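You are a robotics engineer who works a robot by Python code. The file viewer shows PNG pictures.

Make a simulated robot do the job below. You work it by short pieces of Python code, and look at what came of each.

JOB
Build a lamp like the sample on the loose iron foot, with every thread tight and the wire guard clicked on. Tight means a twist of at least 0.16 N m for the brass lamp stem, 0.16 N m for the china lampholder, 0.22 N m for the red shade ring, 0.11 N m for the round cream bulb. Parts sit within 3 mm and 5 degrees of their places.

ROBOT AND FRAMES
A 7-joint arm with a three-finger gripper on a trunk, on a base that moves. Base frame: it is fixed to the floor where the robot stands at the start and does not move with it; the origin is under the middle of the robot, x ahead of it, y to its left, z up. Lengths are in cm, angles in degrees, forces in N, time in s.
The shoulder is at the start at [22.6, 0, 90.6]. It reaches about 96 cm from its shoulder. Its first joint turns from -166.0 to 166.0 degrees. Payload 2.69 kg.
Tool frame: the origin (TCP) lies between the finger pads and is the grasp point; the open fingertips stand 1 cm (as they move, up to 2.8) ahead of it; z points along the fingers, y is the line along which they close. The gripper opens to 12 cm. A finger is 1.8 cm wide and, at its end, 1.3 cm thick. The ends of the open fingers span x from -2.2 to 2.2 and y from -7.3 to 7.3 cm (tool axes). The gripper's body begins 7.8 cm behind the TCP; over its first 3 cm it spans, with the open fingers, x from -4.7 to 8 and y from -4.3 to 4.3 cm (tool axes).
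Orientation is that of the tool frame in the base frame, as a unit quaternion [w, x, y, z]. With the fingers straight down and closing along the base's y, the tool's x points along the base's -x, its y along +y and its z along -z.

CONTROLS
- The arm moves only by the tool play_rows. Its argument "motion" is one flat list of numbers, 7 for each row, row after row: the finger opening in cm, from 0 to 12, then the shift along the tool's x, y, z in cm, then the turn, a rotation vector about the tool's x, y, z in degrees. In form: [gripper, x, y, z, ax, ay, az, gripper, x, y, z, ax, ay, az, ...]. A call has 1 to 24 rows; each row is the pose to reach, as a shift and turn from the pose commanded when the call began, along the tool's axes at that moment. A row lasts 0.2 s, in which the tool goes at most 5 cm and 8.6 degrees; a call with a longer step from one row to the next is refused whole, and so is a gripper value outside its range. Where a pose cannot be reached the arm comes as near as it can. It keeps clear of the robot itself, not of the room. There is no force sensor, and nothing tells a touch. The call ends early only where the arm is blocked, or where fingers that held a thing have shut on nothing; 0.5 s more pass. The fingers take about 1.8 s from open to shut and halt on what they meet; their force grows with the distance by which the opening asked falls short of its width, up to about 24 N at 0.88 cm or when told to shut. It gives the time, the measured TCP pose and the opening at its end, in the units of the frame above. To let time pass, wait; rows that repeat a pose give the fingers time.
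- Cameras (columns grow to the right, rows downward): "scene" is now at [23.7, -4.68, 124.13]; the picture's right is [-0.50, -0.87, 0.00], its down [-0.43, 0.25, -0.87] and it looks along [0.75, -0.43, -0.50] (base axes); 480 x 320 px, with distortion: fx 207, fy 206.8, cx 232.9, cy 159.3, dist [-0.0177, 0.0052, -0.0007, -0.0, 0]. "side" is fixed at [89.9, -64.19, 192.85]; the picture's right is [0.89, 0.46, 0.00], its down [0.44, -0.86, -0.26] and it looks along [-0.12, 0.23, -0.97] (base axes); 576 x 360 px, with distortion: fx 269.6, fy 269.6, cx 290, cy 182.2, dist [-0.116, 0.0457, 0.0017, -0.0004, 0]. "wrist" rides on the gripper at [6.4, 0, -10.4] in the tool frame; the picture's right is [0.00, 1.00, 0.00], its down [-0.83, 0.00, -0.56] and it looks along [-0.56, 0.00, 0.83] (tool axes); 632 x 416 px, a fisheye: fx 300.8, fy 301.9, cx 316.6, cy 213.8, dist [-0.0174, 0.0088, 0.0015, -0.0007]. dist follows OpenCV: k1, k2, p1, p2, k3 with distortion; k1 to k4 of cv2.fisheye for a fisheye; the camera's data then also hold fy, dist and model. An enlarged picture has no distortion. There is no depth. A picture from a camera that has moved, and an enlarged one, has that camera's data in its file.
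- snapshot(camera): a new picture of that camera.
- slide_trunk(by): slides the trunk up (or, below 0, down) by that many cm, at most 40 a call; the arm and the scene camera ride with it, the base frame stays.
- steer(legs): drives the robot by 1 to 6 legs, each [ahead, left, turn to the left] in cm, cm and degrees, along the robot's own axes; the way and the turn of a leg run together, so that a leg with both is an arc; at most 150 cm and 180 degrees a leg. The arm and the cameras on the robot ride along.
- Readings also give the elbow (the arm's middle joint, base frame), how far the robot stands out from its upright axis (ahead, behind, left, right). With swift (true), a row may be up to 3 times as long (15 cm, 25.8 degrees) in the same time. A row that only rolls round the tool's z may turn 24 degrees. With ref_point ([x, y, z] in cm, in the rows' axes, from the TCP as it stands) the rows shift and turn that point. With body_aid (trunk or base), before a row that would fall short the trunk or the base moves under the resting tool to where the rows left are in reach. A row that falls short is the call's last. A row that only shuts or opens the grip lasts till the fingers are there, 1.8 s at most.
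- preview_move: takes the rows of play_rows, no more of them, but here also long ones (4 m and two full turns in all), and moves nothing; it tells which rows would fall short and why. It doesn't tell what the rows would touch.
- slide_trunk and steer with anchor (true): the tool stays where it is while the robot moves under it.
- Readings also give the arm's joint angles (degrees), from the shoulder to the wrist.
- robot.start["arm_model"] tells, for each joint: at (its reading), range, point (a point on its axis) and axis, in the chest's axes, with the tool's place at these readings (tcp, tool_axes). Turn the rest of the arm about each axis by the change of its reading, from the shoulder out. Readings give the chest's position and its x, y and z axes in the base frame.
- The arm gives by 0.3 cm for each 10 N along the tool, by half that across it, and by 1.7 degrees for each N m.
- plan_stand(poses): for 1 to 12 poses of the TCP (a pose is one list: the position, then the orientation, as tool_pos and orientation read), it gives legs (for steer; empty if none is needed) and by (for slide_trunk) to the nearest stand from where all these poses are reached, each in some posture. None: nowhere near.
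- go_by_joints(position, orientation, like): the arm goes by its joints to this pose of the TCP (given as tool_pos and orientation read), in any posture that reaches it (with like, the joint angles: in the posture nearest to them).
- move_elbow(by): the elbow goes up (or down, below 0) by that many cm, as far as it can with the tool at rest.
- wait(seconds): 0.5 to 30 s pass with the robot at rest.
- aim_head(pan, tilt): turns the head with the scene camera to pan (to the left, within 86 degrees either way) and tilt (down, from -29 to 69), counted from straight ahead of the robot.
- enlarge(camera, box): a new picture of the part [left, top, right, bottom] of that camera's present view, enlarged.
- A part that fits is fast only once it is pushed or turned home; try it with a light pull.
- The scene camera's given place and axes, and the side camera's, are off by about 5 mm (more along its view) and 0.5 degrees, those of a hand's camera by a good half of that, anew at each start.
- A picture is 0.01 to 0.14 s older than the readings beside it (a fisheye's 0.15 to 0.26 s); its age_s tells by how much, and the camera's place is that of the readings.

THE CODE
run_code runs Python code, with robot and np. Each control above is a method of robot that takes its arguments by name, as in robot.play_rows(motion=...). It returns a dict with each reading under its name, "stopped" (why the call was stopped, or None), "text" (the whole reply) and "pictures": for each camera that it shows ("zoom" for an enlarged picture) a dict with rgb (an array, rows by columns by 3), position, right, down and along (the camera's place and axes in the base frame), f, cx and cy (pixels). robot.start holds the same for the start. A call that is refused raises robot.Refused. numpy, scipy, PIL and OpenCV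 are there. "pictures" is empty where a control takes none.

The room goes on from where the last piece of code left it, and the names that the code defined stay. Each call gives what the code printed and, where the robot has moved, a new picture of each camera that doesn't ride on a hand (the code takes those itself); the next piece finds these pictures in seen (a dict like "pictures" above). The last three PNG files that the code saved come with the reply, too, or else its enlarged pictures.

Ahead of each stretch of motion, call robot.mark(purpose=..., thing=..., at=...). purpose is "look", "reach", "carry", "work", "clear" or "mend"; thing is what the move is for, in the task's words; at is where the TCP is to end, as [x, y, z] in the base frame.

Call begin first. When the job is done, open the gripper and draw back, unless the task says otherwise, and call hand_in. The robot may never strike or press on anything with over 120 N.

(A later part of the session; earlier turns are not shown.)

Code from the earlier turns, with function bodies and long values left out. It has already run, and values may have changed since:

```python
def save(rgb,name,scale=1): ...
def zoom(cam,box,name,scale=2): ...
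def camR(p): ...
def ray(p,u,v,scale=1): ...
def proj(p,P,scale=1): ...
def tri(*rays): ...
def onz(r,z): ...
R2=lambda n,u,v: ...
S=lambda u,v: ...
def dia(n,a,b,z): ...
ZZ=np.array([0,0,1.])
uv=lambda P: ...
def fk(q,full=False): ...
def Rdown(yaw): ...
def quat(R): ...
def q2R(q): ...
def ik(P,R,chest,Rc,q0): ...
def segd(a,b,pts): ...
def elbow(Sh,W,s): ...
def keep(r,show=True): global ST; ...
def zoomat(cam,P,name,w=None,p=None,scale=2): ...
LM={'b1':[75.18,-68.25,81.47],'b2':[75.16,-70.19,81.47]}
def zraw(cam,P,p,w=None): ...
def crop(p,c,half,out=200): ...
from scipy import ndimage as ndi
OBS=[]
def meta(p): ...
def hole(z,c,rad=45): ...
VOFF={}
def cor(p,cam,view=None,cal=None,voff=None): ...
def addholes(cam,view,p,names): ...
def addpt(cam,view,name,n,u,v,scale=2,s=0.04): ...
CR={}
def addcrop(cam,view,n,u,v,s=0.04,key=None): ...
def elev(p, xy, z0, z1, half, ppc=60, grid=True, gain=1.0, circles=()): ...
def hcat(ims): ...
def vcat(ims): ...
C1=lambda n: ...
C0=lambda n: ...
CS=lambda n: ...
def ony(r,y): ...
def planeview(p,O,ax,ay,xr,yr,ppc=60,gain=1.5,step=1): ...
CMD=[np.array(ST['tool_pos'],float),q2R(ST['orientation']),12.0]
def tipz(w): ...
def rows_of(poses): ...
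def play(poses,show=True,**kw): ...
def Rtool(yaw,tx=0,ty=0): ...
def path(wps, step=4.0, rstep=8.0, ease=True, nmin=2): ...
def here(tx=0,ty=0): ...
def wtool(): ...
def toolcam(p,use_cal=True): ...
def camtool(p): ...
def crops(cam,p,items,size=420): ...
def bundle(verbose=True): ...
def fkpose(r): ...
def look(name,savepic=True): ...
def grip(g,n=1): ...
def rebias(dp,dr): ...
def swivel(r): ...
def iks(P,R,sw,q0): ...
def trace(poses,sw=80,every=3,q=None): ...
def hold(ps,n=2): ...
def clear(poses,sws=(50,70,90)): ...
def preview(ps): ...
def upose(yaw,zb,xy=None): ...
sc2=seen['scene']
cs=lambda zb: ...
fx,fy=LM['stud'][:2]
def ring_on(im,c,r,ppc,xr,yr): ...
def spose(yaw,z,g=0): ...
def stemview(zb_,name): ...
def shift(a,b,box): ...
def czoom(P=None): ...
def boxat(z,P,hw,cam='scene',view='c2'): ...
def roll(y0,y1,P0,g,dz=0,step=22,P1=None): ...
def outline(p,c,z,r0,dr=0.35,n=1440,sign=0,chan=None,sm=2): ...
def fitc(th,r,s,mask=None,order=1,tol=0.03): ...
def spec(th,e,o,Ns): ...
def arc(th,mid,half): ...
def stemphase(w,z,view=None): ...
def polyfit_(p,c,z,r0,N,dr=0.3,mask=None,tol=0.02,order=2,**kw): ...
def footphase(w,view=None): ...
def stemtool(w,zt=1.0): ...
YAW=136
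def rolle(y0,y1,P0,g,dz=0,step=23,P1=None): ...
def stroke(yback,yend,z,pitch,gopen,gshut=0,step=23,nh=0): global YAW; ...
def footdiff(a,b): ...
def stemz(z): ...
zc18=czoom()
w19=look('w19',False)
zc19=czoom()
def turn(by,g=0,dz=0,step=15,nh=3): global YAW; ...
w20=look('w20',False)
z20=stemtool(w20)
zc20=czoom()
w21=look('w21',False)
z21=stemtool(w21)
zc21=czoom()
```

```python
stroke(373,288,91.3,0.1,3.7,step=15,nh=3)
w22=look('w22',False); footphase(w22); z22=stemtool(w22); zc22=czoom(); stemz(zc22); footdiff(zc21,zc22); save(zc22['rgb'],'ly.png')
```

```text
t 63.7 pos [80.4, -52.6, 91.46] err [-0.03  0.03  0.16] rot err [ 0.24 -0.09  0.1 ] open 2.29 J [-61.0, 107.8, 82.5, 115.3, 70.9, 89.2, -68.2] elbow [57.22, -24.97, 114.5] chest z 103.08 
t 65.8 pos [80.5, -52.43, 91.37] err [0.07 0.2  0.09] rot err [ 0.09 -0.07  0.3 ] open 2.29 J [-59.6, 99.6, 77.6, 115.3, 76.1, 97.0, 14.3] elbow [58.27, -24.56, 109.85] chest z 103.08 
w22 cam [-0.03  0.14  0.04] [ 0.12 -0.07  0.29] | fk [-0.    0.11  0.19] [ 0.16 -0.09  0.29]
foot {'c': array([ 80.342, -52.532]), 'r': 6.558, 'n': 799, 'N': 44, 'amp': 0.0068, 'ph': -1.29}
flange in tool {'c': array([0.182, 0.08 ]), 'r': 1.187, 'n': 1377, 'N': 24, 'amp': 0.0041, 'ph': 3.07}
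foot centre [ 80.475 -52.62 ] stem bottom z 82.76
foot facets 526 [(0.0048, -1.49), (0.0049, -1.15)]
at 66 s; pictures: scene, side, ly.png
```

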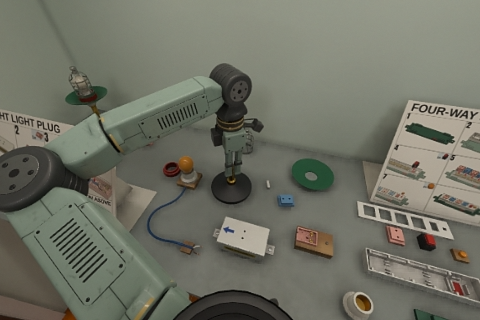

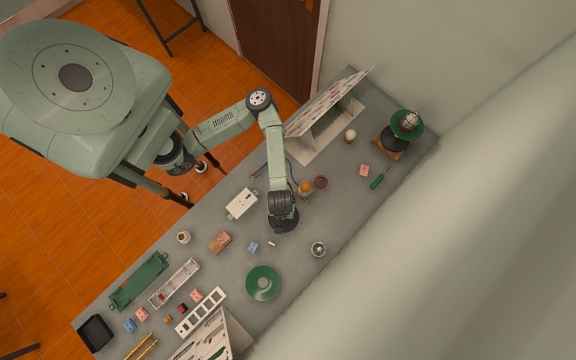

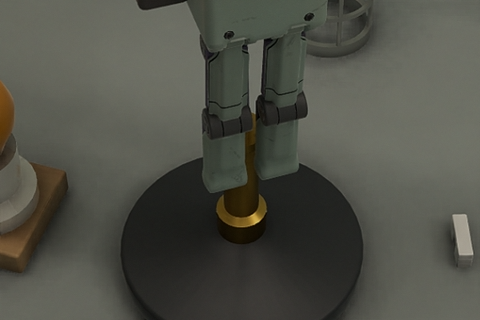

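```python
turn(45,dz=-0.0,step=12)
w23=look('w23',False); footphase(w23); z23=stemtool(w23); zc23=czoom(); stemz(zc23); footdiff(zc22,zc23); save(zc23['rgb'],'ly.png')
```

```text
t 67.5 pos [80.52, -52.46, 91.35] err [0.09 0.17 0.07] rot err [-0.04 -0.16  0.03] open 2.29 J [-59.2, 97.8, 76.5, 115.3, 77.2, 98.6, 59.2] elbow [58.5, -24.18, 108.68] chest z 103.03 
w23 cam [0.09 0.08 0.05] [ 0.1  -0.23 -0.06] | fk [ 0.1  -0.02  0.13] [-0.   -0.16 -0.03]
foot {'c': array([ 80.472, -52.53 ]), 'r': 6.567, 'n': 799, 'N': 44, 'amp': 0.0067, 'ph': -1.32}
flange in tool {'c': array([0.185, 0.079]), 'r': 1.186, 'n': 1267, 'N': 24, 'amp': 0.0041, 'ph': 3.11}
foot centre [ 80.46  -52.616] stem bottom z 82.76
foot facets 508 [(0.0049, -1.07), (0.0041, -1.11)]
at 68 s; pictures: scene, side, ly.png
```

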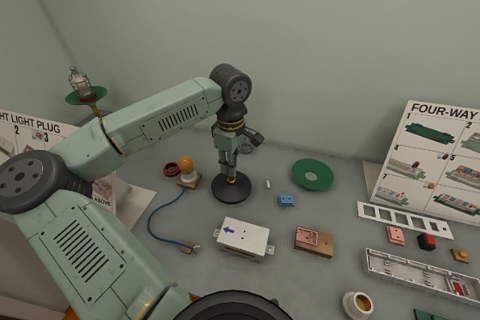

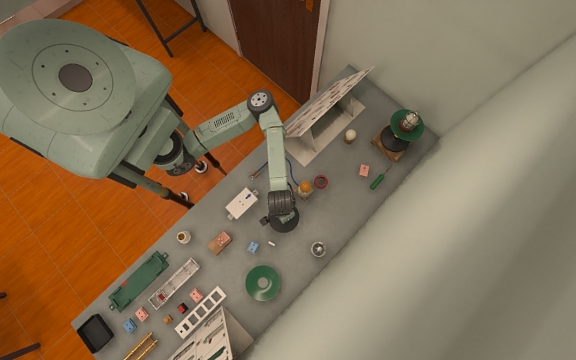

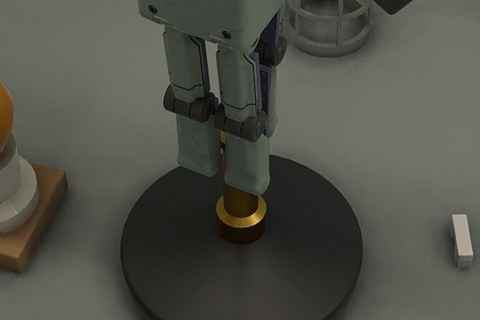

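```python
def studph(z):
    t=toolcam(z); f=polyfit_(t,(0,0),1.0,1.19,24,chan=[1,0,-1],sign=-1,tol=0.012)
    d=polyfit_(t,f['c'],0.0,0.4,range(12,19),dr=0.06,chan=[1,1,0],sign=0,tol=0.008,mask=lambda th:~arc(th,180,30)); return f['ph'],d
for z in (z20,z21,z22,z23): print(studph(z))
```

```text
(3.38, {'c': array([0.032, 0.077]), 'r': 0.398, 'n': 750, 'N': 16, 'amp': 0.003, 'ph': -4.22})
(3.32, {'c': array([0.031, 0.075]), 'r': 0.404, 'n': 725, 'N': 16, 'amp': 0.0031, 'ph': -4.67})
(3.07, {'c': array([0.191, 0.076]), 'r': 0.395, 'n': 863, 'N': 16, 'amp': 0.0025, 'ph': 10.88})
(3.11, {'c': array([0.183, 0.076]), 'r': 0.399, 'n': 659, 'N': 14, 'amp': 0.0029, 'ph': 1.17})
at 68 s; pictures: none, as the robot has not moved
```

```python
turn(53,dz=-0.0,step=14)
w24=look('w24',False); footphase(w24); z24=stemtool(w24); zc24=czoom(); stemz(zc24); footdiff(zc23,zc24); print(studph(z24)); save(zc24['rgb'],'ly.png')
```

```text
t 69.2 pos [80.53, -52.5, 91.41] err [0.1  0.13 0.13] rot err [-0.12  0.1  -0.02] open 2.29 J [-59.0, 97.0, 76.1, 115.2, 77.6, 99.3, 112.1] elbow [58.89, -24.3, 108.46] chest z 103.02 
w24 cam [0.18 0.03 0.09] [-0.1  -0.02 -0.  ] | fk [ 0.13 -0.02  0.07] [-0.11 -0.06 -0.02]
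foot {'c': array([ 80.581, -52.536]), 'r': 6.585, 'n': 799, 'N': 44, 'amp': 0.0067, 'ph': -1.2}
flange in tool {'c': array([0.183, 0.075]), 'r': 1.186, 'n': 1376, 'N': 24, 'amp': 0.0041, 'ph': 3.05}
foot centre [ 80.456 -52.612] stem bottom z 82.74
foot facets 529 [(0.0045, -1.05), (0.005, -1.18)]
(3.05, {'c': array([0.19 , 0.072]), 'r': 0.394, 'n': 712, 'N': 16, 'amp': 0.0028, 'ph': 10.89})
at 69 s; pictures: scene, side, ly.png
```

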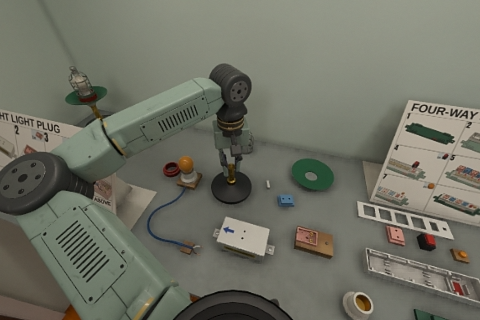

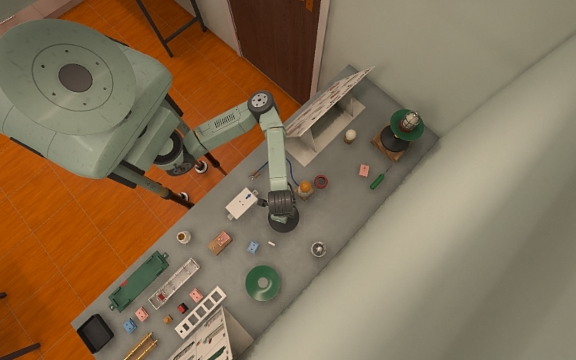

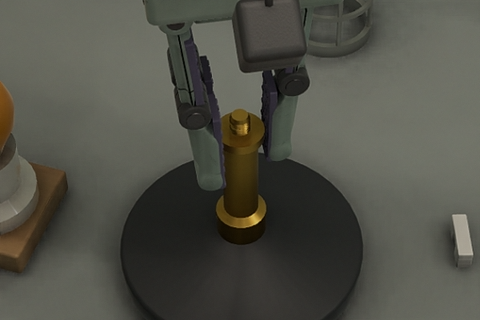

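```python
turn(58,dz=-0.0,step=14)
w25=look('w25',False); footphase(w25); z25=stemtool(w25); zc25=czoom(); stemz(zc25); footdiff(zc24,zc25); print(studph(z25)); save(zc25['rgb'],'ly.png')
```

```text
t 71.1 pos [80.5, -52.52, 91.46] err [0.07 0.11 0.18] rot err [-0.01  0.26  0.46] open 2.27 J [-58.6, 95.4, 75.1, 115.1, 78.4, 101.1, 169.2] elbow [58.78, -24.56, 107.25] chest z 103.08 
w25 cam [ 0.18 -0.02  0.  ] [-0.07  0.1   0.49] | fk [0.07 0.04 0.14] [-0.08  0.2   0.61]
foot {'c': array([ 80.65, -52.63]), 'r': 6.546, 'n': 799, 'N': 44, 'amp': 0.0067, 'ph': -1.31}
flange in tool {'c': array([0.17 , 0.059]), 'r': 1.181, 'n': 1370, 'N': 24, 'amp': 0.0039, 'ph': -2.44}
foot centre [ 80.46  -52.613] stem bottom z 82.726
foot facets 547 [(0.0051, -1.2), (0.006, -1.44)]
(-2.44, {'c': array([0.183, 0.056]), 'r': 0.392, 'n': 693, 'N': 16, 'amp': 0.003, 'ph': -9.74})
at 71 s; pictures: scene, side, ly.png
```

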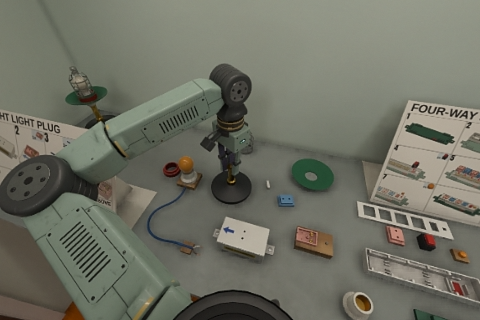

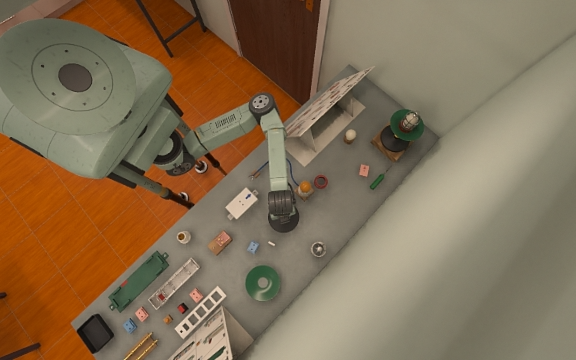

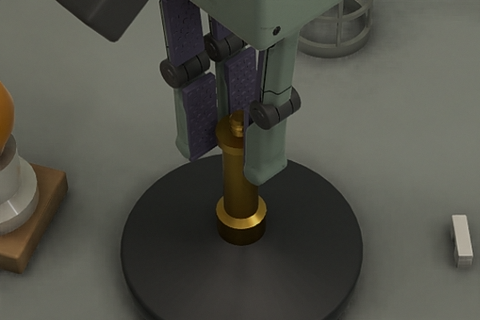

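```python
hx,hy=LM['holder'][:2]
robot.mark(purpose='clear',thing='brass lamp stem',at=[80.43,-52.63,95.5])
play(grip(4.5))
w26=look('w26',False); LM['top1']=np.array([fx,fy,91.25]); im=hcat([crops('wrist',w26,[('top1',1.6)],400),crops('scene',sc2,[('top1',1.6)],400)]); save(im,'lm.png'); CR['t1w']=CR['wrist','top1']; CR['t1c']=CR['scene','top1']
addholes('wrist','w26',w26,['w1','w2','b1','b2'])
robot.mark(purpose='reach',thing='china lampholder',at=[float(hx),float(hy),85.3])
ps=hold(path([here(),[80.3,-52.7,95.3,142,0,0,5.5],[66,-64.5,96.5,215,0,0,6.5],[hx,hy,90.5,300,0,0,6.5]],rstep=8.5),2); print(len(ps),clear(ps),preview(ps))
play(ps); YAW=300
w27=look('w27'); save(crops('wrist',w27,[('holder',4)],600),'ly.png')
```

```text
t 72.6 pos [80.45, -52.57, 91.26] err [ 0.02  0.06 -0.02] rot err [ 0.01 -0.26 -0.05] open 4.44 J [-58.7, 95.3, 75.1, 115.5, 78.9, 100.8, 169.6] elbow [59.0, -24.27, 107.28] chest z 103.08 
w26 cam [ 0.05 -0.09  0.05] [-0.11 -0.28 -0.04] | fk [ 0.1  -0.02  0.07] [-0.06 -0.35  0.02]
w26 w1 0.1; w26 w2 0.09; w26 b1 0.01; w26 b2 0.01; 
24 [(50, 22.7), (70, 17.7), (90, 11.3)] every row is in reach
t 77.8 pos [47.86, -79.06, 90.59] err [-0.    0.02  0.09] rot err [0.   0.   0.25] open 6.43 J [-8.0, 108.2, 72.6, 142.3, 65.3, 85.8, -76.2] elbow [71.7, -51.71, 115.26] chest z 103.03 
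w27 cam [0.06 0.02 0.04] [0.02 0.02 0.26] | fk [ 0.03 -0.03  0.07] [0.05 0.04 0.18]
at 78 s; pictures: scene, side, lm.png, w27.png, ly.png
```

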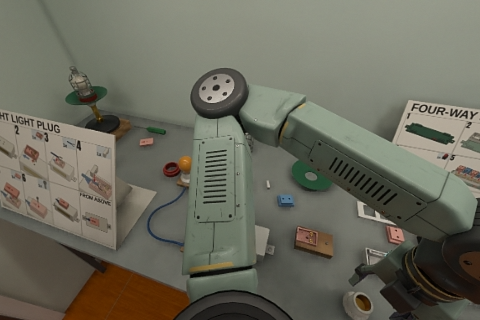

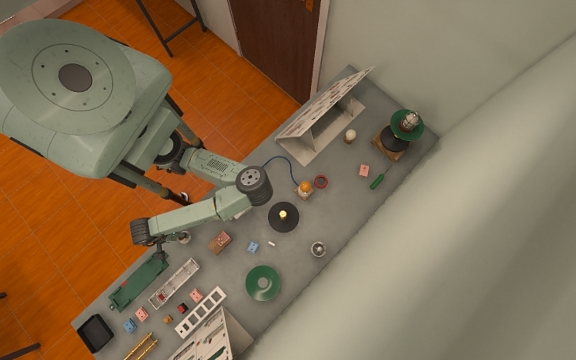

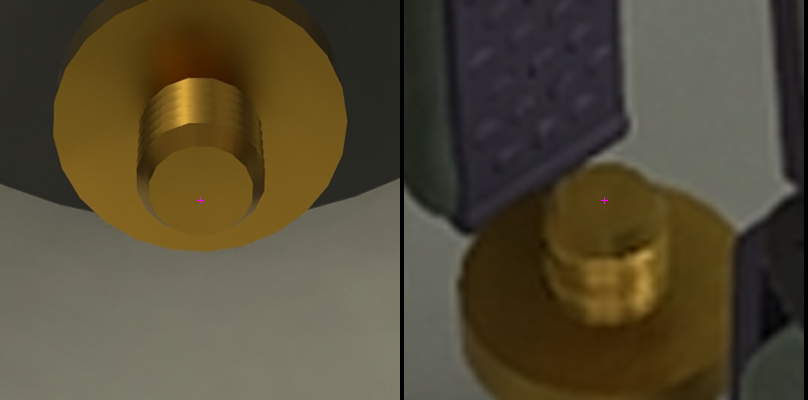

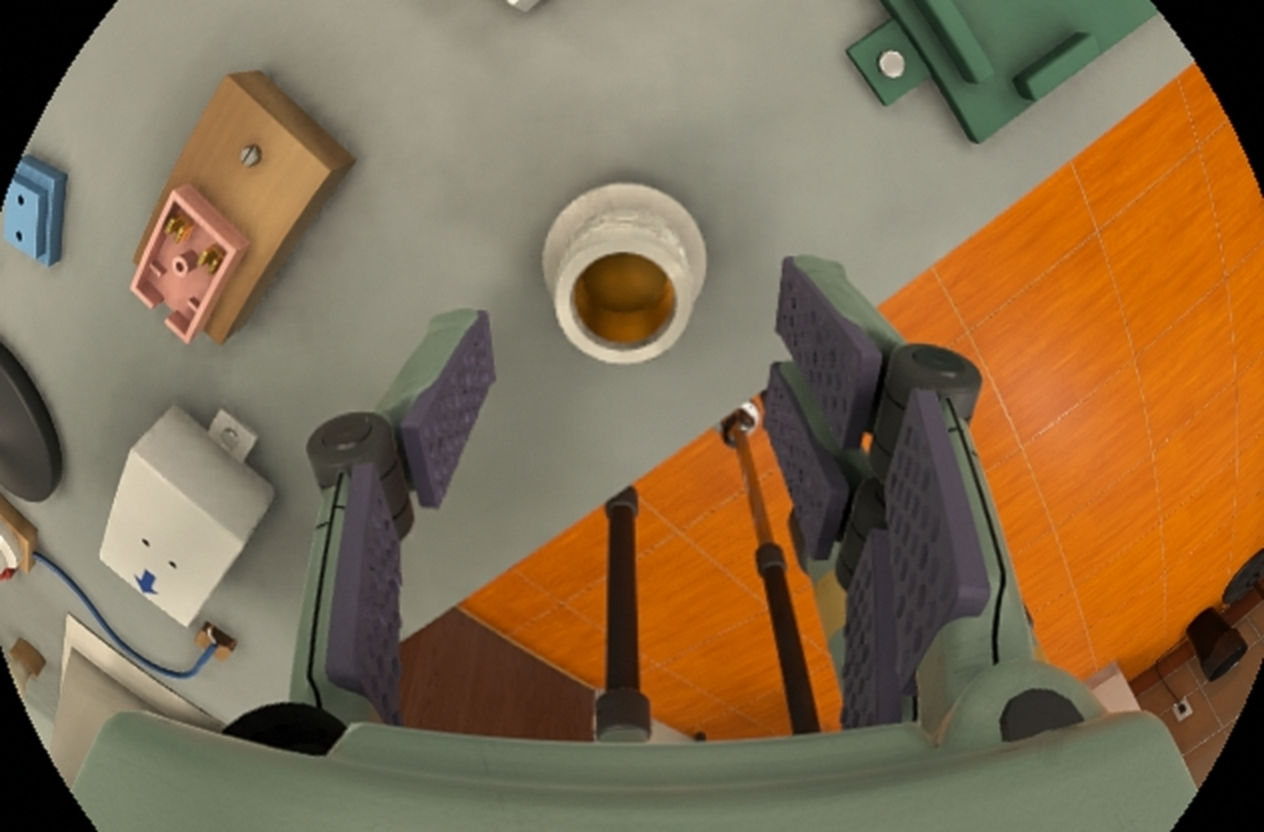

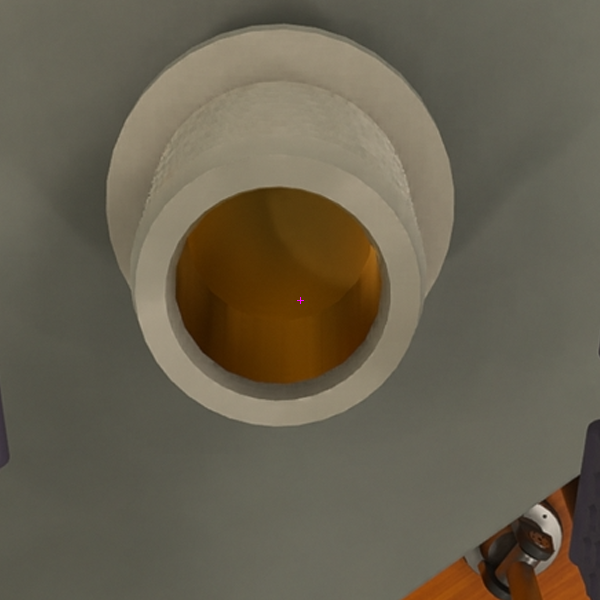

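```python
addcrop('wrist','w26','top1',201,190,s=0.02,key='t1w'); addcrop('scene','c2','top1',202,201,s=0.04,key='t1c')
addholes('wrist','w27',w27,['w1','w2','b1','b2'])
OBS[:]=[o for o in OBS if o[3]!='holder']; bundle(); print(VOFF['w27'],VOFF['w26'])
zh=CR['wrist','holder'][0]
for z in (85.0,85.2,85.4):
    print(z)
    print(' wrist',polyfit_(cor(zh,'wrist','w27'),(48.1,-79.0),z,1.83,range(20,50),dr=0.2,mask=lambda th:arc(th,120,85),sign=-1))
    print(' c1',polyfit_(C1('c1_holder'),(48.0,-79.0),z,1.5,range(20,50),dr=0.3,sign=1))
    print(' c0',polyfit_(C0('c_holder'),(48.0,-79.0),z,1.83,range(20,50),dr=0.3,mask=lambda th:arc(th,-72,85),sign=-1))
    print(' side',polyfit_(CS('s_holder'),(48.0,-79.0),z,1.5,range(20,50),dr=0.3,sign=1))
    print(' tool',polyfit_(toolcam(zh),(0.1,-0.25),90.56-z,1.83,range(20,50),dr=0.2,mask=lambda th:arc(th,180,85),sign=-1))
```

```text
w27 w1 0.18; w27 w2 0.17; w27 b1 0.11; w27 b2 0.1; 
side [ 0.253 -0.374 -0.075 -0.215 -0.313  0.179] +- [0.23 0.24 0.15 0.13 0.12 0.07]
scene [ 0.137 -0.646  0.412 -0.242 -0.131  0.229] +- [0.09 0.13 0.1  0.11 0.09 0.1 ]
wrist [ 0.055  0.058  0.689  0.072 -0.003  0.138] +- [0.04 0.04 0.06 0.07 0.07 0.08]
guard [ 98.908 -58.025  89.823] +- [0.06 0.04 0.07]
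sample [108.721  -0.191 108.009] +- [0.11 0.1  0.11]
st9 [ 80.584 -52.759  94.211] +- [0.04 0.03 0.06]
stem [100.754 -40.518  88.352] +- [0.05 0.05 0.08]
stud [ 80.462 -52.639  83.952] +- [0.04 0.03 0.07]
top1 [ 80.457 -52.604  91.177] +- [0.06 0.04 0.1 ]
rms 0.015 []
[ 0.036  0.015 -0.008 -0.012  0.037 -0.038] [-0.013  0.019 -0.019  0.078  0.013 -0.046]
85.0
 wrist {'c': array([ 47.996, -78.845]), 'r': 1.863, 'n': 675, 'N': 36, 'amp': 0.0031, 'ph': -0.87}
 c1 {'c': array([ 48.075, -79.21 ]), 'r': 1.444, 'n': 1439, 'N': 36, 'amp': 0.0018, 'ph': -0.79}
 c0 {'c': array([ 48.245, -79.708]), 'r': 1.829, 'n': 358, 'N': 35, 'amp': 0.0042, 'ph': 0.23}
 side {'c': array([ 47.859, -79.04 ]), 'r': 1.431, 'n': 1241, 'N': 49, 'amp': 0.0019, 'ph': 3.36}
 tool {'c': array([-0.138, -0.211]), 'r': 1.863, 'n': 674, 'N': 36, 'amp': 0.0032, 'ph': 1.19}
85.2
 wrist {'c': array([ 48.034, -78.916]), 'r': 1.838, 'n': 675, 'N': 36, 'amp': 0.0031, 'ph': -0.87}
 c1 {'c': array([ 48.041, -79.106]), 'r': 1.438, 'n': 1439, 'N': 36, 'amp': 0.0018, 'ph': -0.79}
 c0 {'c': array([ 48.123, -79.33 ]), 'r': 1.82, 'n': 358, 'N': 28, 'amp': 0.0043, 'ph': 1.27}
 side {'c': array([ 47.937, -79.012]), 'r': 1.429, 'n': 1243, 'N': 49, 'amp': 0.0019, 'ph': 3.34}
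 tool {'c': array([-0.057, -0.208]), 'r': 1.839, 'n': 674, 'N': 36, 'amp': 0.0031, 'ph': 1.21}
85.4
 wrist {'c': array([ 48.072, -78.987]), 'r': 1.814, 'n': 675, 'N': 36, 'amp': 0.003, 'ph': -0.87}
 c1 {'c': array([ 48.007, -79.001]), 'r': 1.432, 'n': 1439, 'N': 36, 'amp': 0.0018, 'ph': -0.79}
 c0 {'c': array([ 48.003, -78.955]), 'r': 1.809, 'n': 366, 'N': 33, 'amp': 0.0044, 'ph': -0.76}
 side {'c': array([ 48.015, -78.983]), 'r': 1.426, 'n': 1243, 'N': 49, 'amp': 0.002, 'ph': 3.36}
 tool {'c': array([ 0.023, -0.205]), 'r': 1.815, 'n': 674, 'N': 36, 'amp': 0.0031, 'ph': 1.21}
at 78 s; pictures: 306_zoom.png, 307_zoom.png, 308_zoom.png
```

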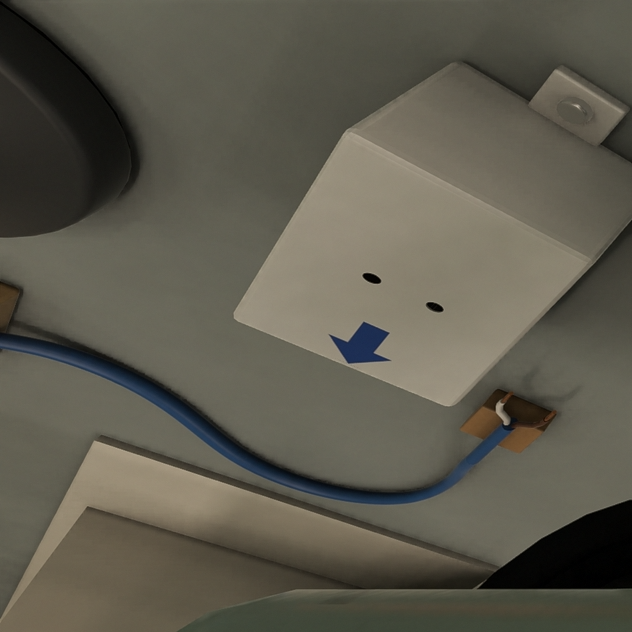

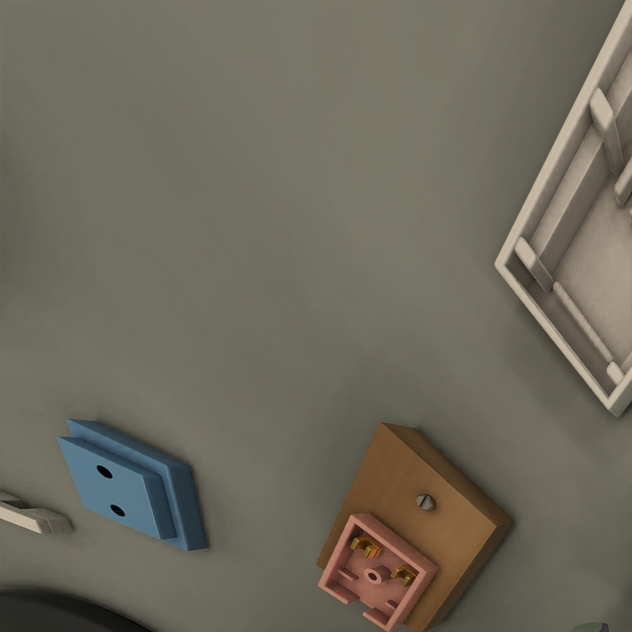

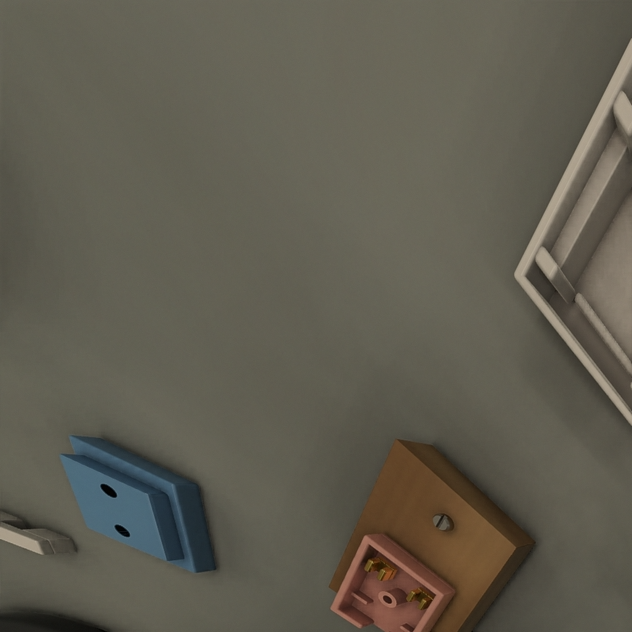

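```python
HP=np.array([48.03,-78.99,85.5])
ps=path([here(),list(HP)+[300,0,0,5.4]],step=2.5); ps+=[(HP,Rdown(300),4.8),(HP,Rdown(300),3.15),(HP,Rdown(300),3.15),(HP,Rdown(300),3.15)]
play(ps)
def holdertool(w,zt=0.12):
    z=zraw('wrist',CMD[0]-ZZ*0.9,w,w=160); t=toolcam(z)
    d=polyfit_(t,(0,0),zt,1.815,36,dr=0.25,mask=lambda th:arc(th,180,75),sign=-1,tol=0.012); print('holder rim in tool',d)
    d=polyfit_(t,d['c'],zt,1.43,36,dr=0.07,sign=1,tol=0.012); print('holder mouth in tool',d)
    d=polyfit_(t,(0,0),zt+3.35,2.6,36,dr=0.25,mask=lambda th:arc(th,0,50),sign=-1,tol=0.012,order=1); print('flange',d); return z
w28=look('w28'); z28=holdertool(w28); save(z28['rgb'],'ly.png')
```

```text
t 80.1 pos [48.06, -79.03, 85.67] err [ 0.03 -0.04  0.17] rot err [ 0.1  -0.06  0.25] open 3.75 J [-7.0, 106.3, 81.8, 144.8, 73.8, 81.4, -77.7] elbow [71.98, -52.37, 113.55] chest z 103.03 
w28 cam [-0.03 -0.05  0.07] [0.17 0.03 0.11] | fk [ 0.03 -0.03  0.14] [0.12 0.04 0.13]
holder rim in tool {'c': array([0.072, 0.093]), 'r': 1.793, 'n': 389, 'N': 36, 'amp': 0.0027, 'ph': 1.23}
holder mouth in tool {'c': array([0.075, 0.099]), 'r': 1.416, 'n': 1050, 'N': 36, 'amp': 0.0022, 'ph': 1.35}
flange {'c': array([0.207, 0.071]), 'r': 2.501, 'n': 399, 'N': 36, 'amp': 0.0039, 'ph': 1.39}
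at 80 s; pictures: scene, side, w28.png, ly.png
```

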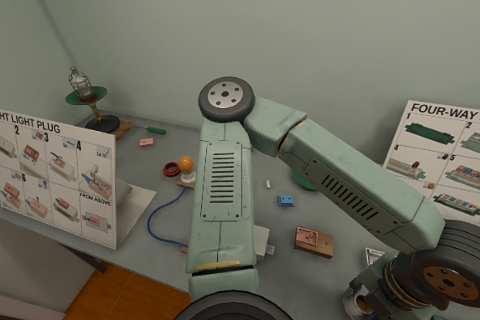

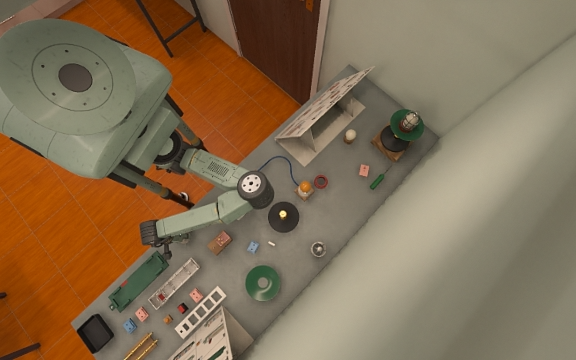

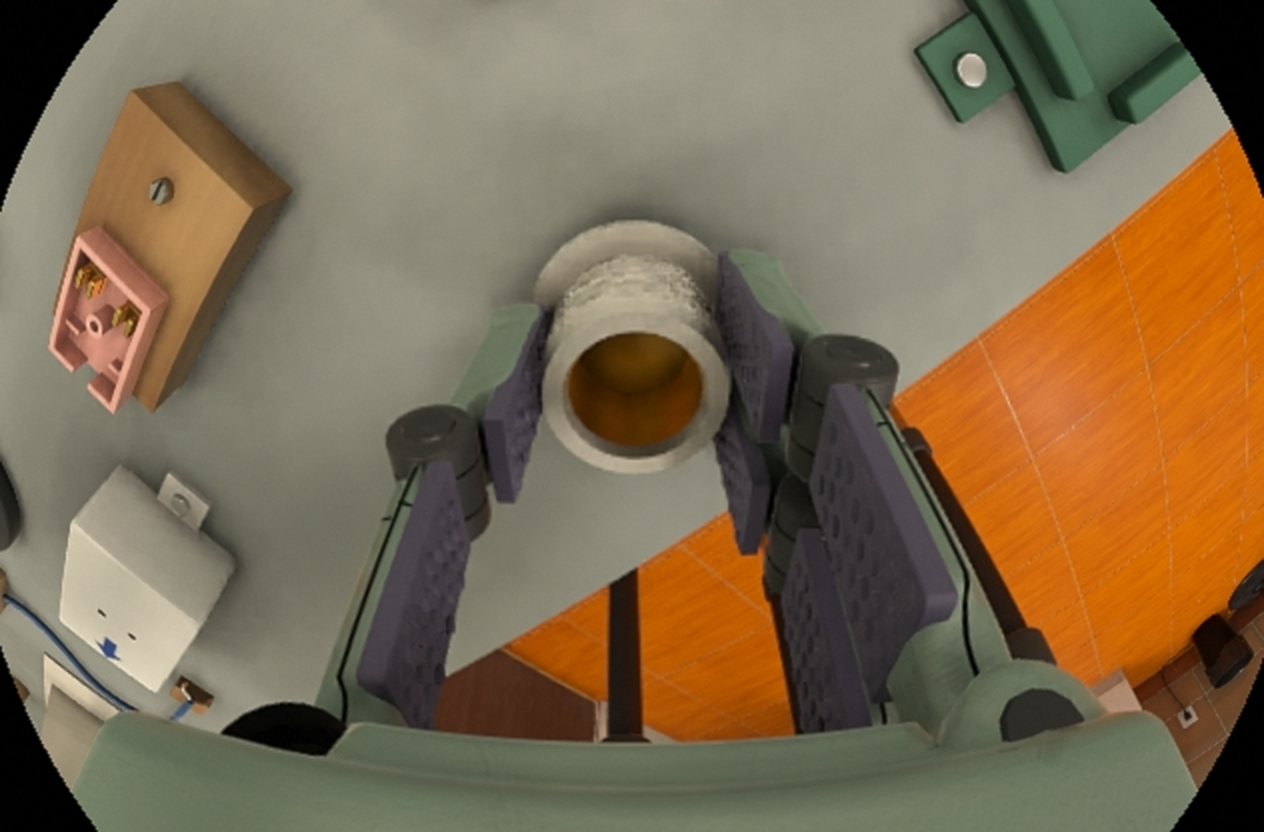

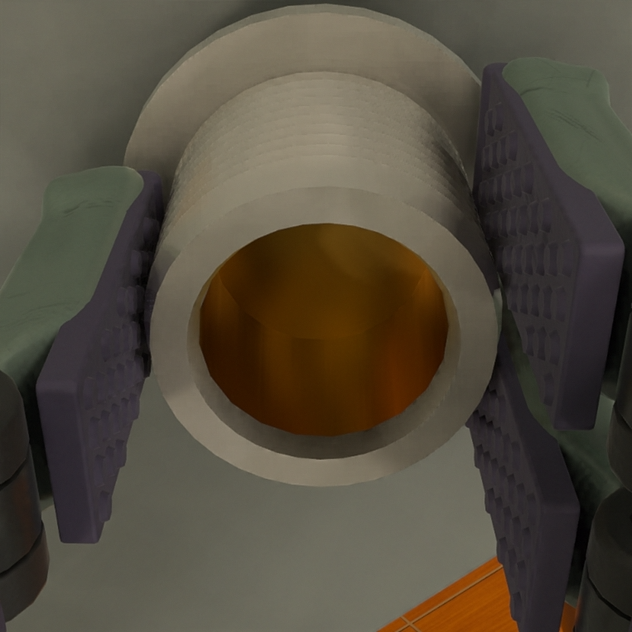

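```python
AX=np.array([80.46,-52.62])
robot.mark(purpose='carry',thing='china lampholder',at=[80.46,-52.62,96.4])
play([(HP+ZZ*d,Rdown(300),3.15) for d in (0.25,0.7,1.3,1.8)])
w29=look('w29',False); sft=shift(w28,w29,(280,155,355,235)); print('in hand',sft)
if sft is not None and np.abs(sft).max()<1.5 and abs(ST['opening']-3.75)<0.15:
    ps=hold(path([here(),[hx+1.5,hy+1.2,91.5,312,0,0,3.15],[64,-66,98.5,385,0,0,3.15],[AX[0],AX[1],98.9,468,0,0,3.15]],rstep=8.5),2); print(len(ps),clear(ps),preview(ps))
    play(ps); YAW=468
    w30=look('w30'); z30=holdertool(w30); zc30=czoom([fx,fy,91.5]); save(zc30['rgb'],'c_a.png',2)
    save(elev(cor(zc30,'scene','c2'),AX,86,99,3.5,ppc=70,gain=2,circles=[(1.2,90.22),(.4,91.22),(2.6,98.9-3.55)]),'ly.png')
```

```text
t 81.3 pos [48.04, -79.07, 87.39] err [ 0.01 -0.08  0.09] rot err [ 0.16  0.04 -0.  ] open 3.75 J [-7.6, 107.3, 78.4, 144.0, 70.4, 82.8, -76.9] elbow [71.83, -52.01, 114.32] chest z 103.03 
w29 cam [ 0.   -0.09  0.04] [ 0.22 -0.02  0.12] | fk [ 0.04 -0.02  0.14] [0.21 0.01 0.17]
in hand [ 0.25 -0.12]
24 [(50, 25.7), (70, 20.3), (90, 12.0)] every row is in reach
t 86.2 pos [80.5, -52.45, 98.87] err [ 0.04  0.17 -0.03] rot err [ 0.09 -0.07  0.23] open 3.75 J [-61.4, 113.4, 75.8, 109.8, 63.2, 94.5, -160.5] elbow [56.27, -26.04, 117.76] chest z 103.05 
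w30 cam [ 0.09  0.08 -0.01] [0.01 0.06 0.1 ] | fk [0.11 0.11 0.07] [0.08 0.03 0.25]
holder rim in tool {'c': array([0.088, 0.105]), 'r': 1.787, 'n': 445, 'N': 36, 'amp': 0.0027, 'ph': 0.91}
holder mouth in tool {'c': array([0.099, 0.116]), 'r': 1.414, 'n': 1346, 'N': 36, 'amp': 0.002, 'ph': 1.13}
flange {'c': array([0.251, 0.062]), 'r': 2.453, 'n': 267, 'N': 36, 'amp': 0.0024, 'ph': -3.77}
at 86 s; pictures: scene, side, w30.png, c_a.png, ly.png
```

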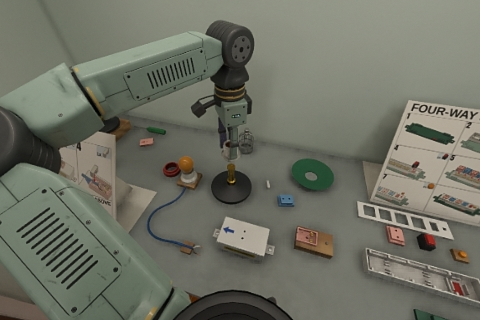

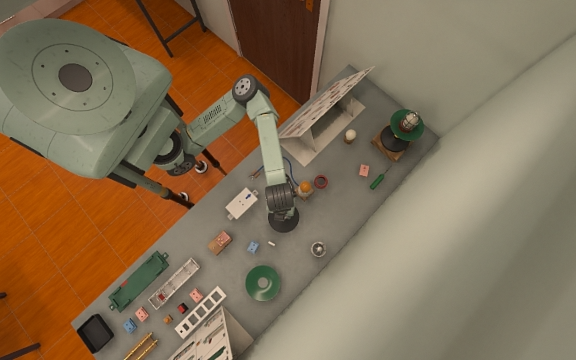

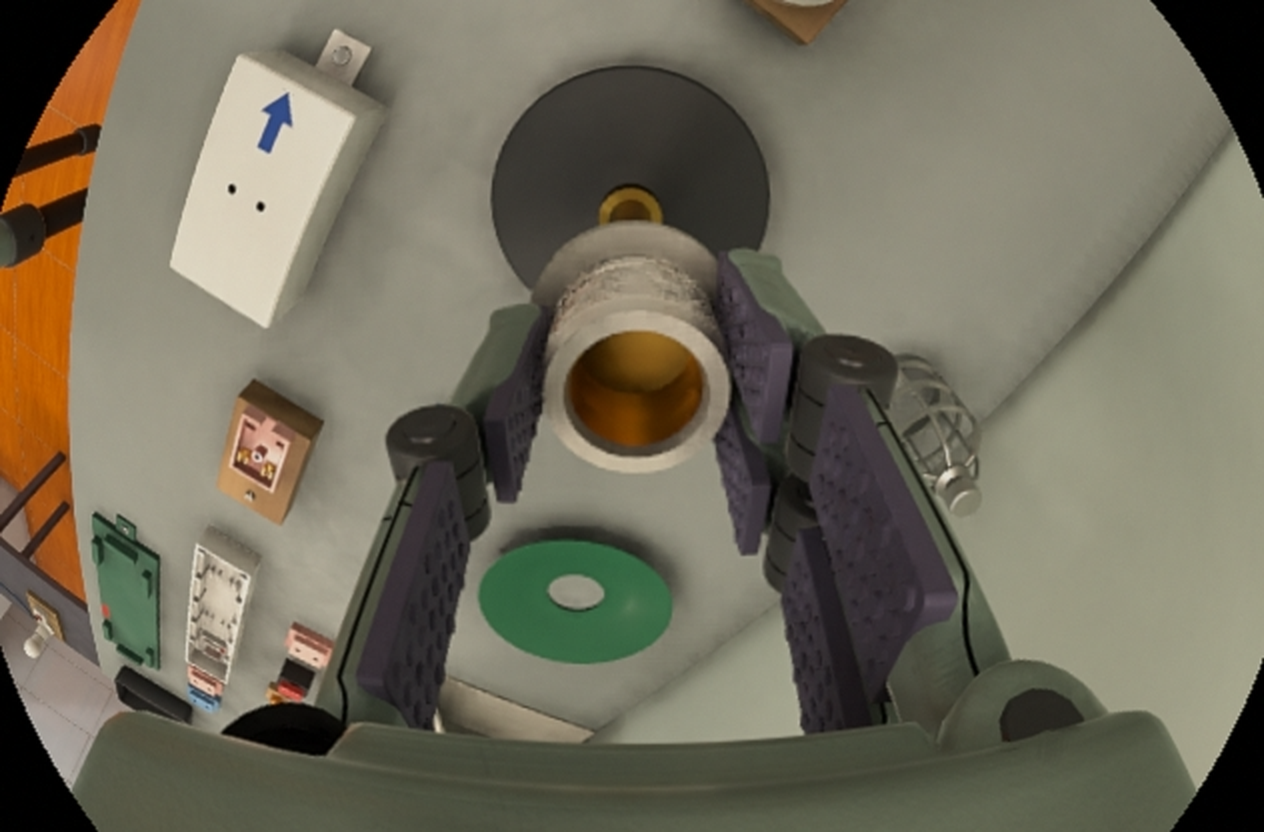

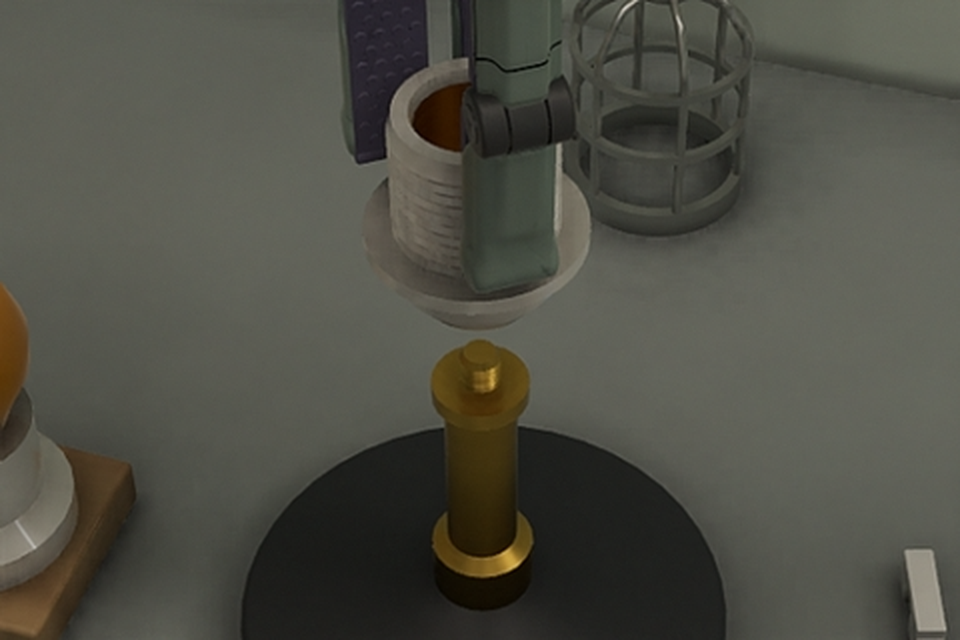

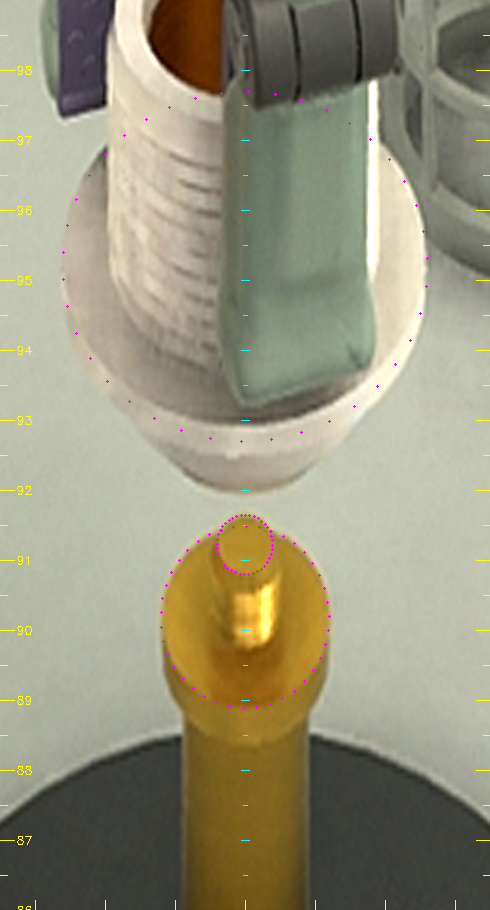

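```python
def axistool(w):
    z=zraw('wrist',[fx,fy,82],w,w=170); t=toolcam(z); h=CMD[0][2]
    a=polyfit_(t,(0,0),h-84.17,1.3,24,mask=lambda th:arc(th,0,95),order=1,chan=[1,0,-1],sign=-1)
    b=polyfit_(t,(0,0),h-81.3,6.5,44,mask=lambda th:arc(th,80,30)|arc(th,-80,30),order=1,sign=1)
    print('stem base in tool',a,'\nfoot in tool',b); return z
z=axistool(w30)
print(polyfit_(C0('c_holder'),(48.0,-78.96),82.15,2.6,36,dr=0.25,mask=lambda th:arc(th,-72+75,25)|arc(th,-72-75,25),order=1,sign=-1))
save(elev(C0('c_holder'),(48.0,-78.96),78.5,87,3.3,ppc=90,gain=1.3,circles=[(1.815,85.39),(2.6,82.15),(2.6,81.8),(1.3,79.9)]),'ly.png')
```

```text
stem base in tool {'c': array([-0.023, -0.038]), 'r': 1.296, 'n': 759, 'N': 24, 'amp': 0.0026, 'ph': 3.35} 
foot in tool {'c': array([-0.022, -0.046]), 'r': 6.462, 'n': 477, 'N': 44, 'amp': 0.0069, 'ph': 2.85}
{'c': array([ 47.965, -78.851]), 'r': 2.598, 'n': 319, 'N': 36, 'amp': 0.0036, 'ph': -2.09}
at 86 s; pictures: ly.png
```

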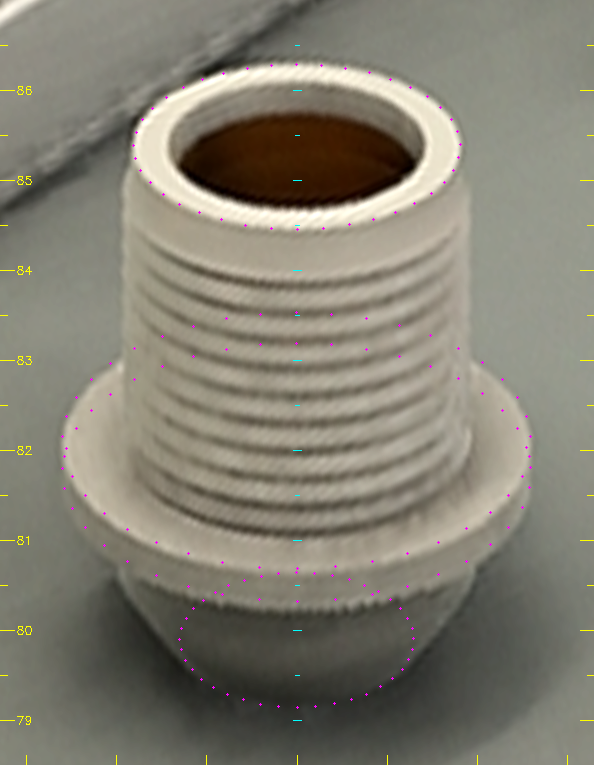

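```python
AX=np.array([80.35,-52.65])
play([(np.r_[AX,z],Rdown(468),3.15) for z in (98.3,97.6,97.1,96.75,96.45,96.25,96.25,96.25)])
def holderz(z,zf):
    p=cor(z,'scene','c2')
    d=polyfit_(p,(fx,fy),zf-0.4,2.6,36,dr=0.4,mask=lambda th:arc(th,180-62,28)|arc(th,180+62,28),order=1,sign=-1)
    f=polyfit_(p,(fx,fy),84.17,1.3,24,mask=lambda th:arc(th,180,115),order=1,chan=[1,0,-1],sign=-1)
    print('stem base',f['c'],'holder flange',d['c'],d['r'],d['n'],'bottom z',round(zf-2.2+(d['c'][0]-f['c'][0])*1.01,3))
holderz(zc30,95.4)
w31=look('w31',False); z31=holdertool(w31); axistool(w31); zc31=czoom([fx,fy,88.5]); holderz(zc31,92.9)
save(elev(cor(zc31,'scene','c2'),(fx,fy),84,97,3.5,ppc=70,gain=2,circles=[(1.2,90.22),(2.6,92.87)]),'ly.png')
```

```text
t 87.9 pos [80.41, -52.64, 96.39] err [0.06 0.01 0.14] rot err [ 0.21 -0.29  0.07] open 3.75 J [-61.5, 112.0, 78.2, 112.3, 65.5, 92.0, -161.4] elbow [56.06, -25.66, 117.29] chest z 103.05 
stem base [ 80.446 -52.619] holder flange [ 80.595 -52.587] 2.611 216 bottom z 93.35
w31 cam [0.09 0.18 0.05] [ 0.16 -0.12  0.06] | fk [0.1  0.06 0.09] [ 0.22 -0.15  0.06]
holder rim in tool {'c': array([0.111, 0.094]), 'r': 1.785, 'n': 400, 'N': 36, 'amp': 0.0028, 'ph': 1.27}
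holder mouth in tool {'c': array([0.112, 0.098]), 'r': 1.408, 'n': 1372, 'N': 36, 'amp': 0.0021, 'ph': 1.43}
flange {'c': array([0.235, 0.081]), 'r': 2.491, 'n': 250, 'N': 36, 'amp': 0.0038, 'ph': 1.53}
stem base in tool {'c': array([-0.004,  0.043]), 'r': 1.297, 'n': 580, 'N': 24, 'amp': 0.004, 'ph': 2.63} 
foot in tool {'c': array([-0.014,  0.02 ]), 'r': 6.446, 'n': 454, 'N': 44, 'amp': 0.0066, 'ph': 2.91}
stem base [ 80.448 -52.613] holder flange [ 80.319 -52.645] 2.563 223 bottom z 90.57
at 88 s; pictures: scene, side, ly.png
```

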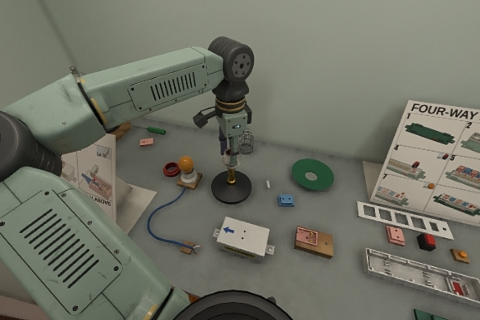

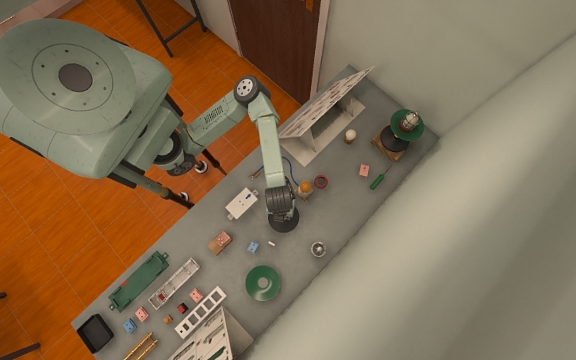

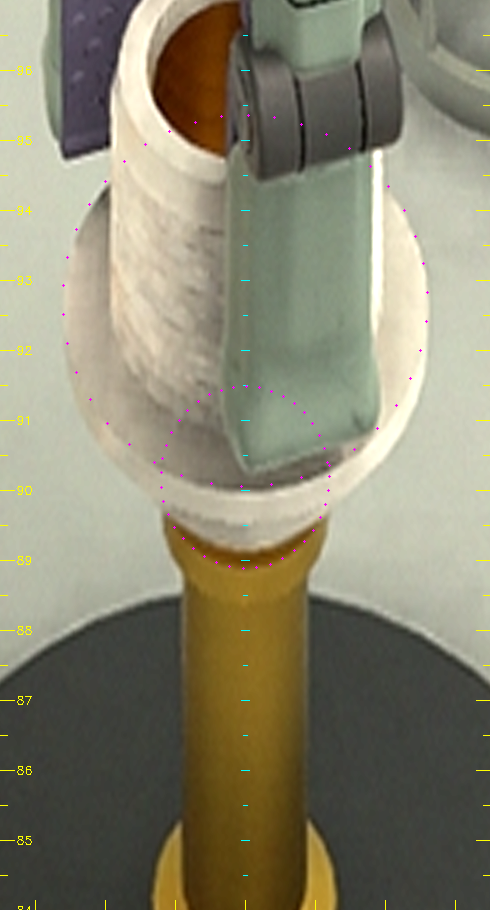

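```python
def edgez(z,r,z0,dz=0.35,span=35,chan=None,sign=0,mid=180):
    # height of a level circle's near edge, the axis being known
    p=cor(z,'scene','c2'); f=polyfit_(p,(fx,fy),84.17,1.3,24,mask=lambda th:arc(th,180,115),order=1,chan=[1,0,-1],sign=-1)['c']
    th=np.radians(np.linspace(mid-span,mid+span,60)); zs=np.linspace(z0-dz,z0+dz,141)
    P=np.stack([np.broadcast_to(f[0]+r*np.cos(th)[:,None],(60,141)),np.broadcast_to(f[1]+r*np.sin(th)[:,None],(60,141)),np.broadcast_to(zs,(60,141))],-1)
    m=proj(p,P.reshape(-1,3)); rgb=p['rgb'].astype(float); g=rgb.mean(2) if chan is None else rgb@np.array(chan,float)
    I=np.median(ndi.map_coordinates(g,[m[:,1],m[:,0]],order=1).reshape(60,141),0); G_=ndi.gaussian_filter1d(I,5,order=1); G_=np.abs(G_) if sign==0 else G_*sign
    return round(float(zs[G_.argmax()]),3)
hb=lambda z: edgez(z,1.3,90.45,chan=[0,0,1],sign=1,span=30)
print(hb(zc31))
robot.mark(purpose='work',thing='china lampholder',at=[80.38,-52.66,95.9])
AX=np.array([80.37,-52.66])
play(hold([(np.r_[AX,96.12],Rdown(468),3.15)]+rolle(468,134,np.r_[AX,96.12],3.15,dz=-0.1),2)); YAW=134
w32=look('w32',False); z32=holdertool(w32); axistool(w32); zc32=czoom([fx,fy,88.5]); print(hb(zc32)); footdiff(zc31,zc32)
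save(hcat([elev(cor(z,'scene','c2'),(fx,fy),84,97,3.5,ppc=70,gain=2,circles=[(1.2,90.22),(2.6,92.87)]) for z in (zc31,zc32)]),'ly.png')
```

```text
90.58
t 91.8 pos [80.36, -52.6, 96.22] err [-0.01  0.06  0.2 ] rot err [-0.09 -0.21 -0.16] open 3.74 J [-58.5, 100.7, 71.5, 112.4, 72.7, 102.5, 168.8] elbow [58.61, -24.89, 110.9] chest z 103.08 
w32 cam [0.04 0.03 0.19] [-0.09 -0.13 -0.02] | fk [0.02 0.05 0.17] [-0.05 -0.06 -0.2 ]
holder rim in tool {'c': array([0.113, 0.093]), 'r': 1.786, 'n': 270, 'N': 36, 'amp': 0.003, 'ph': 1.32}
holder mouth in tool {'c': array([0.11 , 0.094]), 'r': 1.406, 'n': 1230, 'N': 36, 'amp': 0.0021, 'ph': 1.52}
flange {'c': array([-0.042,  0.142]), 'r': 2.686, 'n': 211, 'N': 36, 'amp': 0.0044, 'ph': 1.12}
stem base in tool {'c': array([0.065, 0.061]), 'r': 1.291, 'n': 574, 'N': 24, 'amp': 0.0035, 'ph': -0.82} 
foot in tool {'c': array([0.078, 0.051]), 'r': 6.417, 'n': 456, 'N': 44, 'amp': 0.0065, 'ph': -3.09}
90.44
foot facets 659 [(0.0052, -0.88), (0.0062, -1.28)]
at 92 s; pictures: scene, side, ly.png
```

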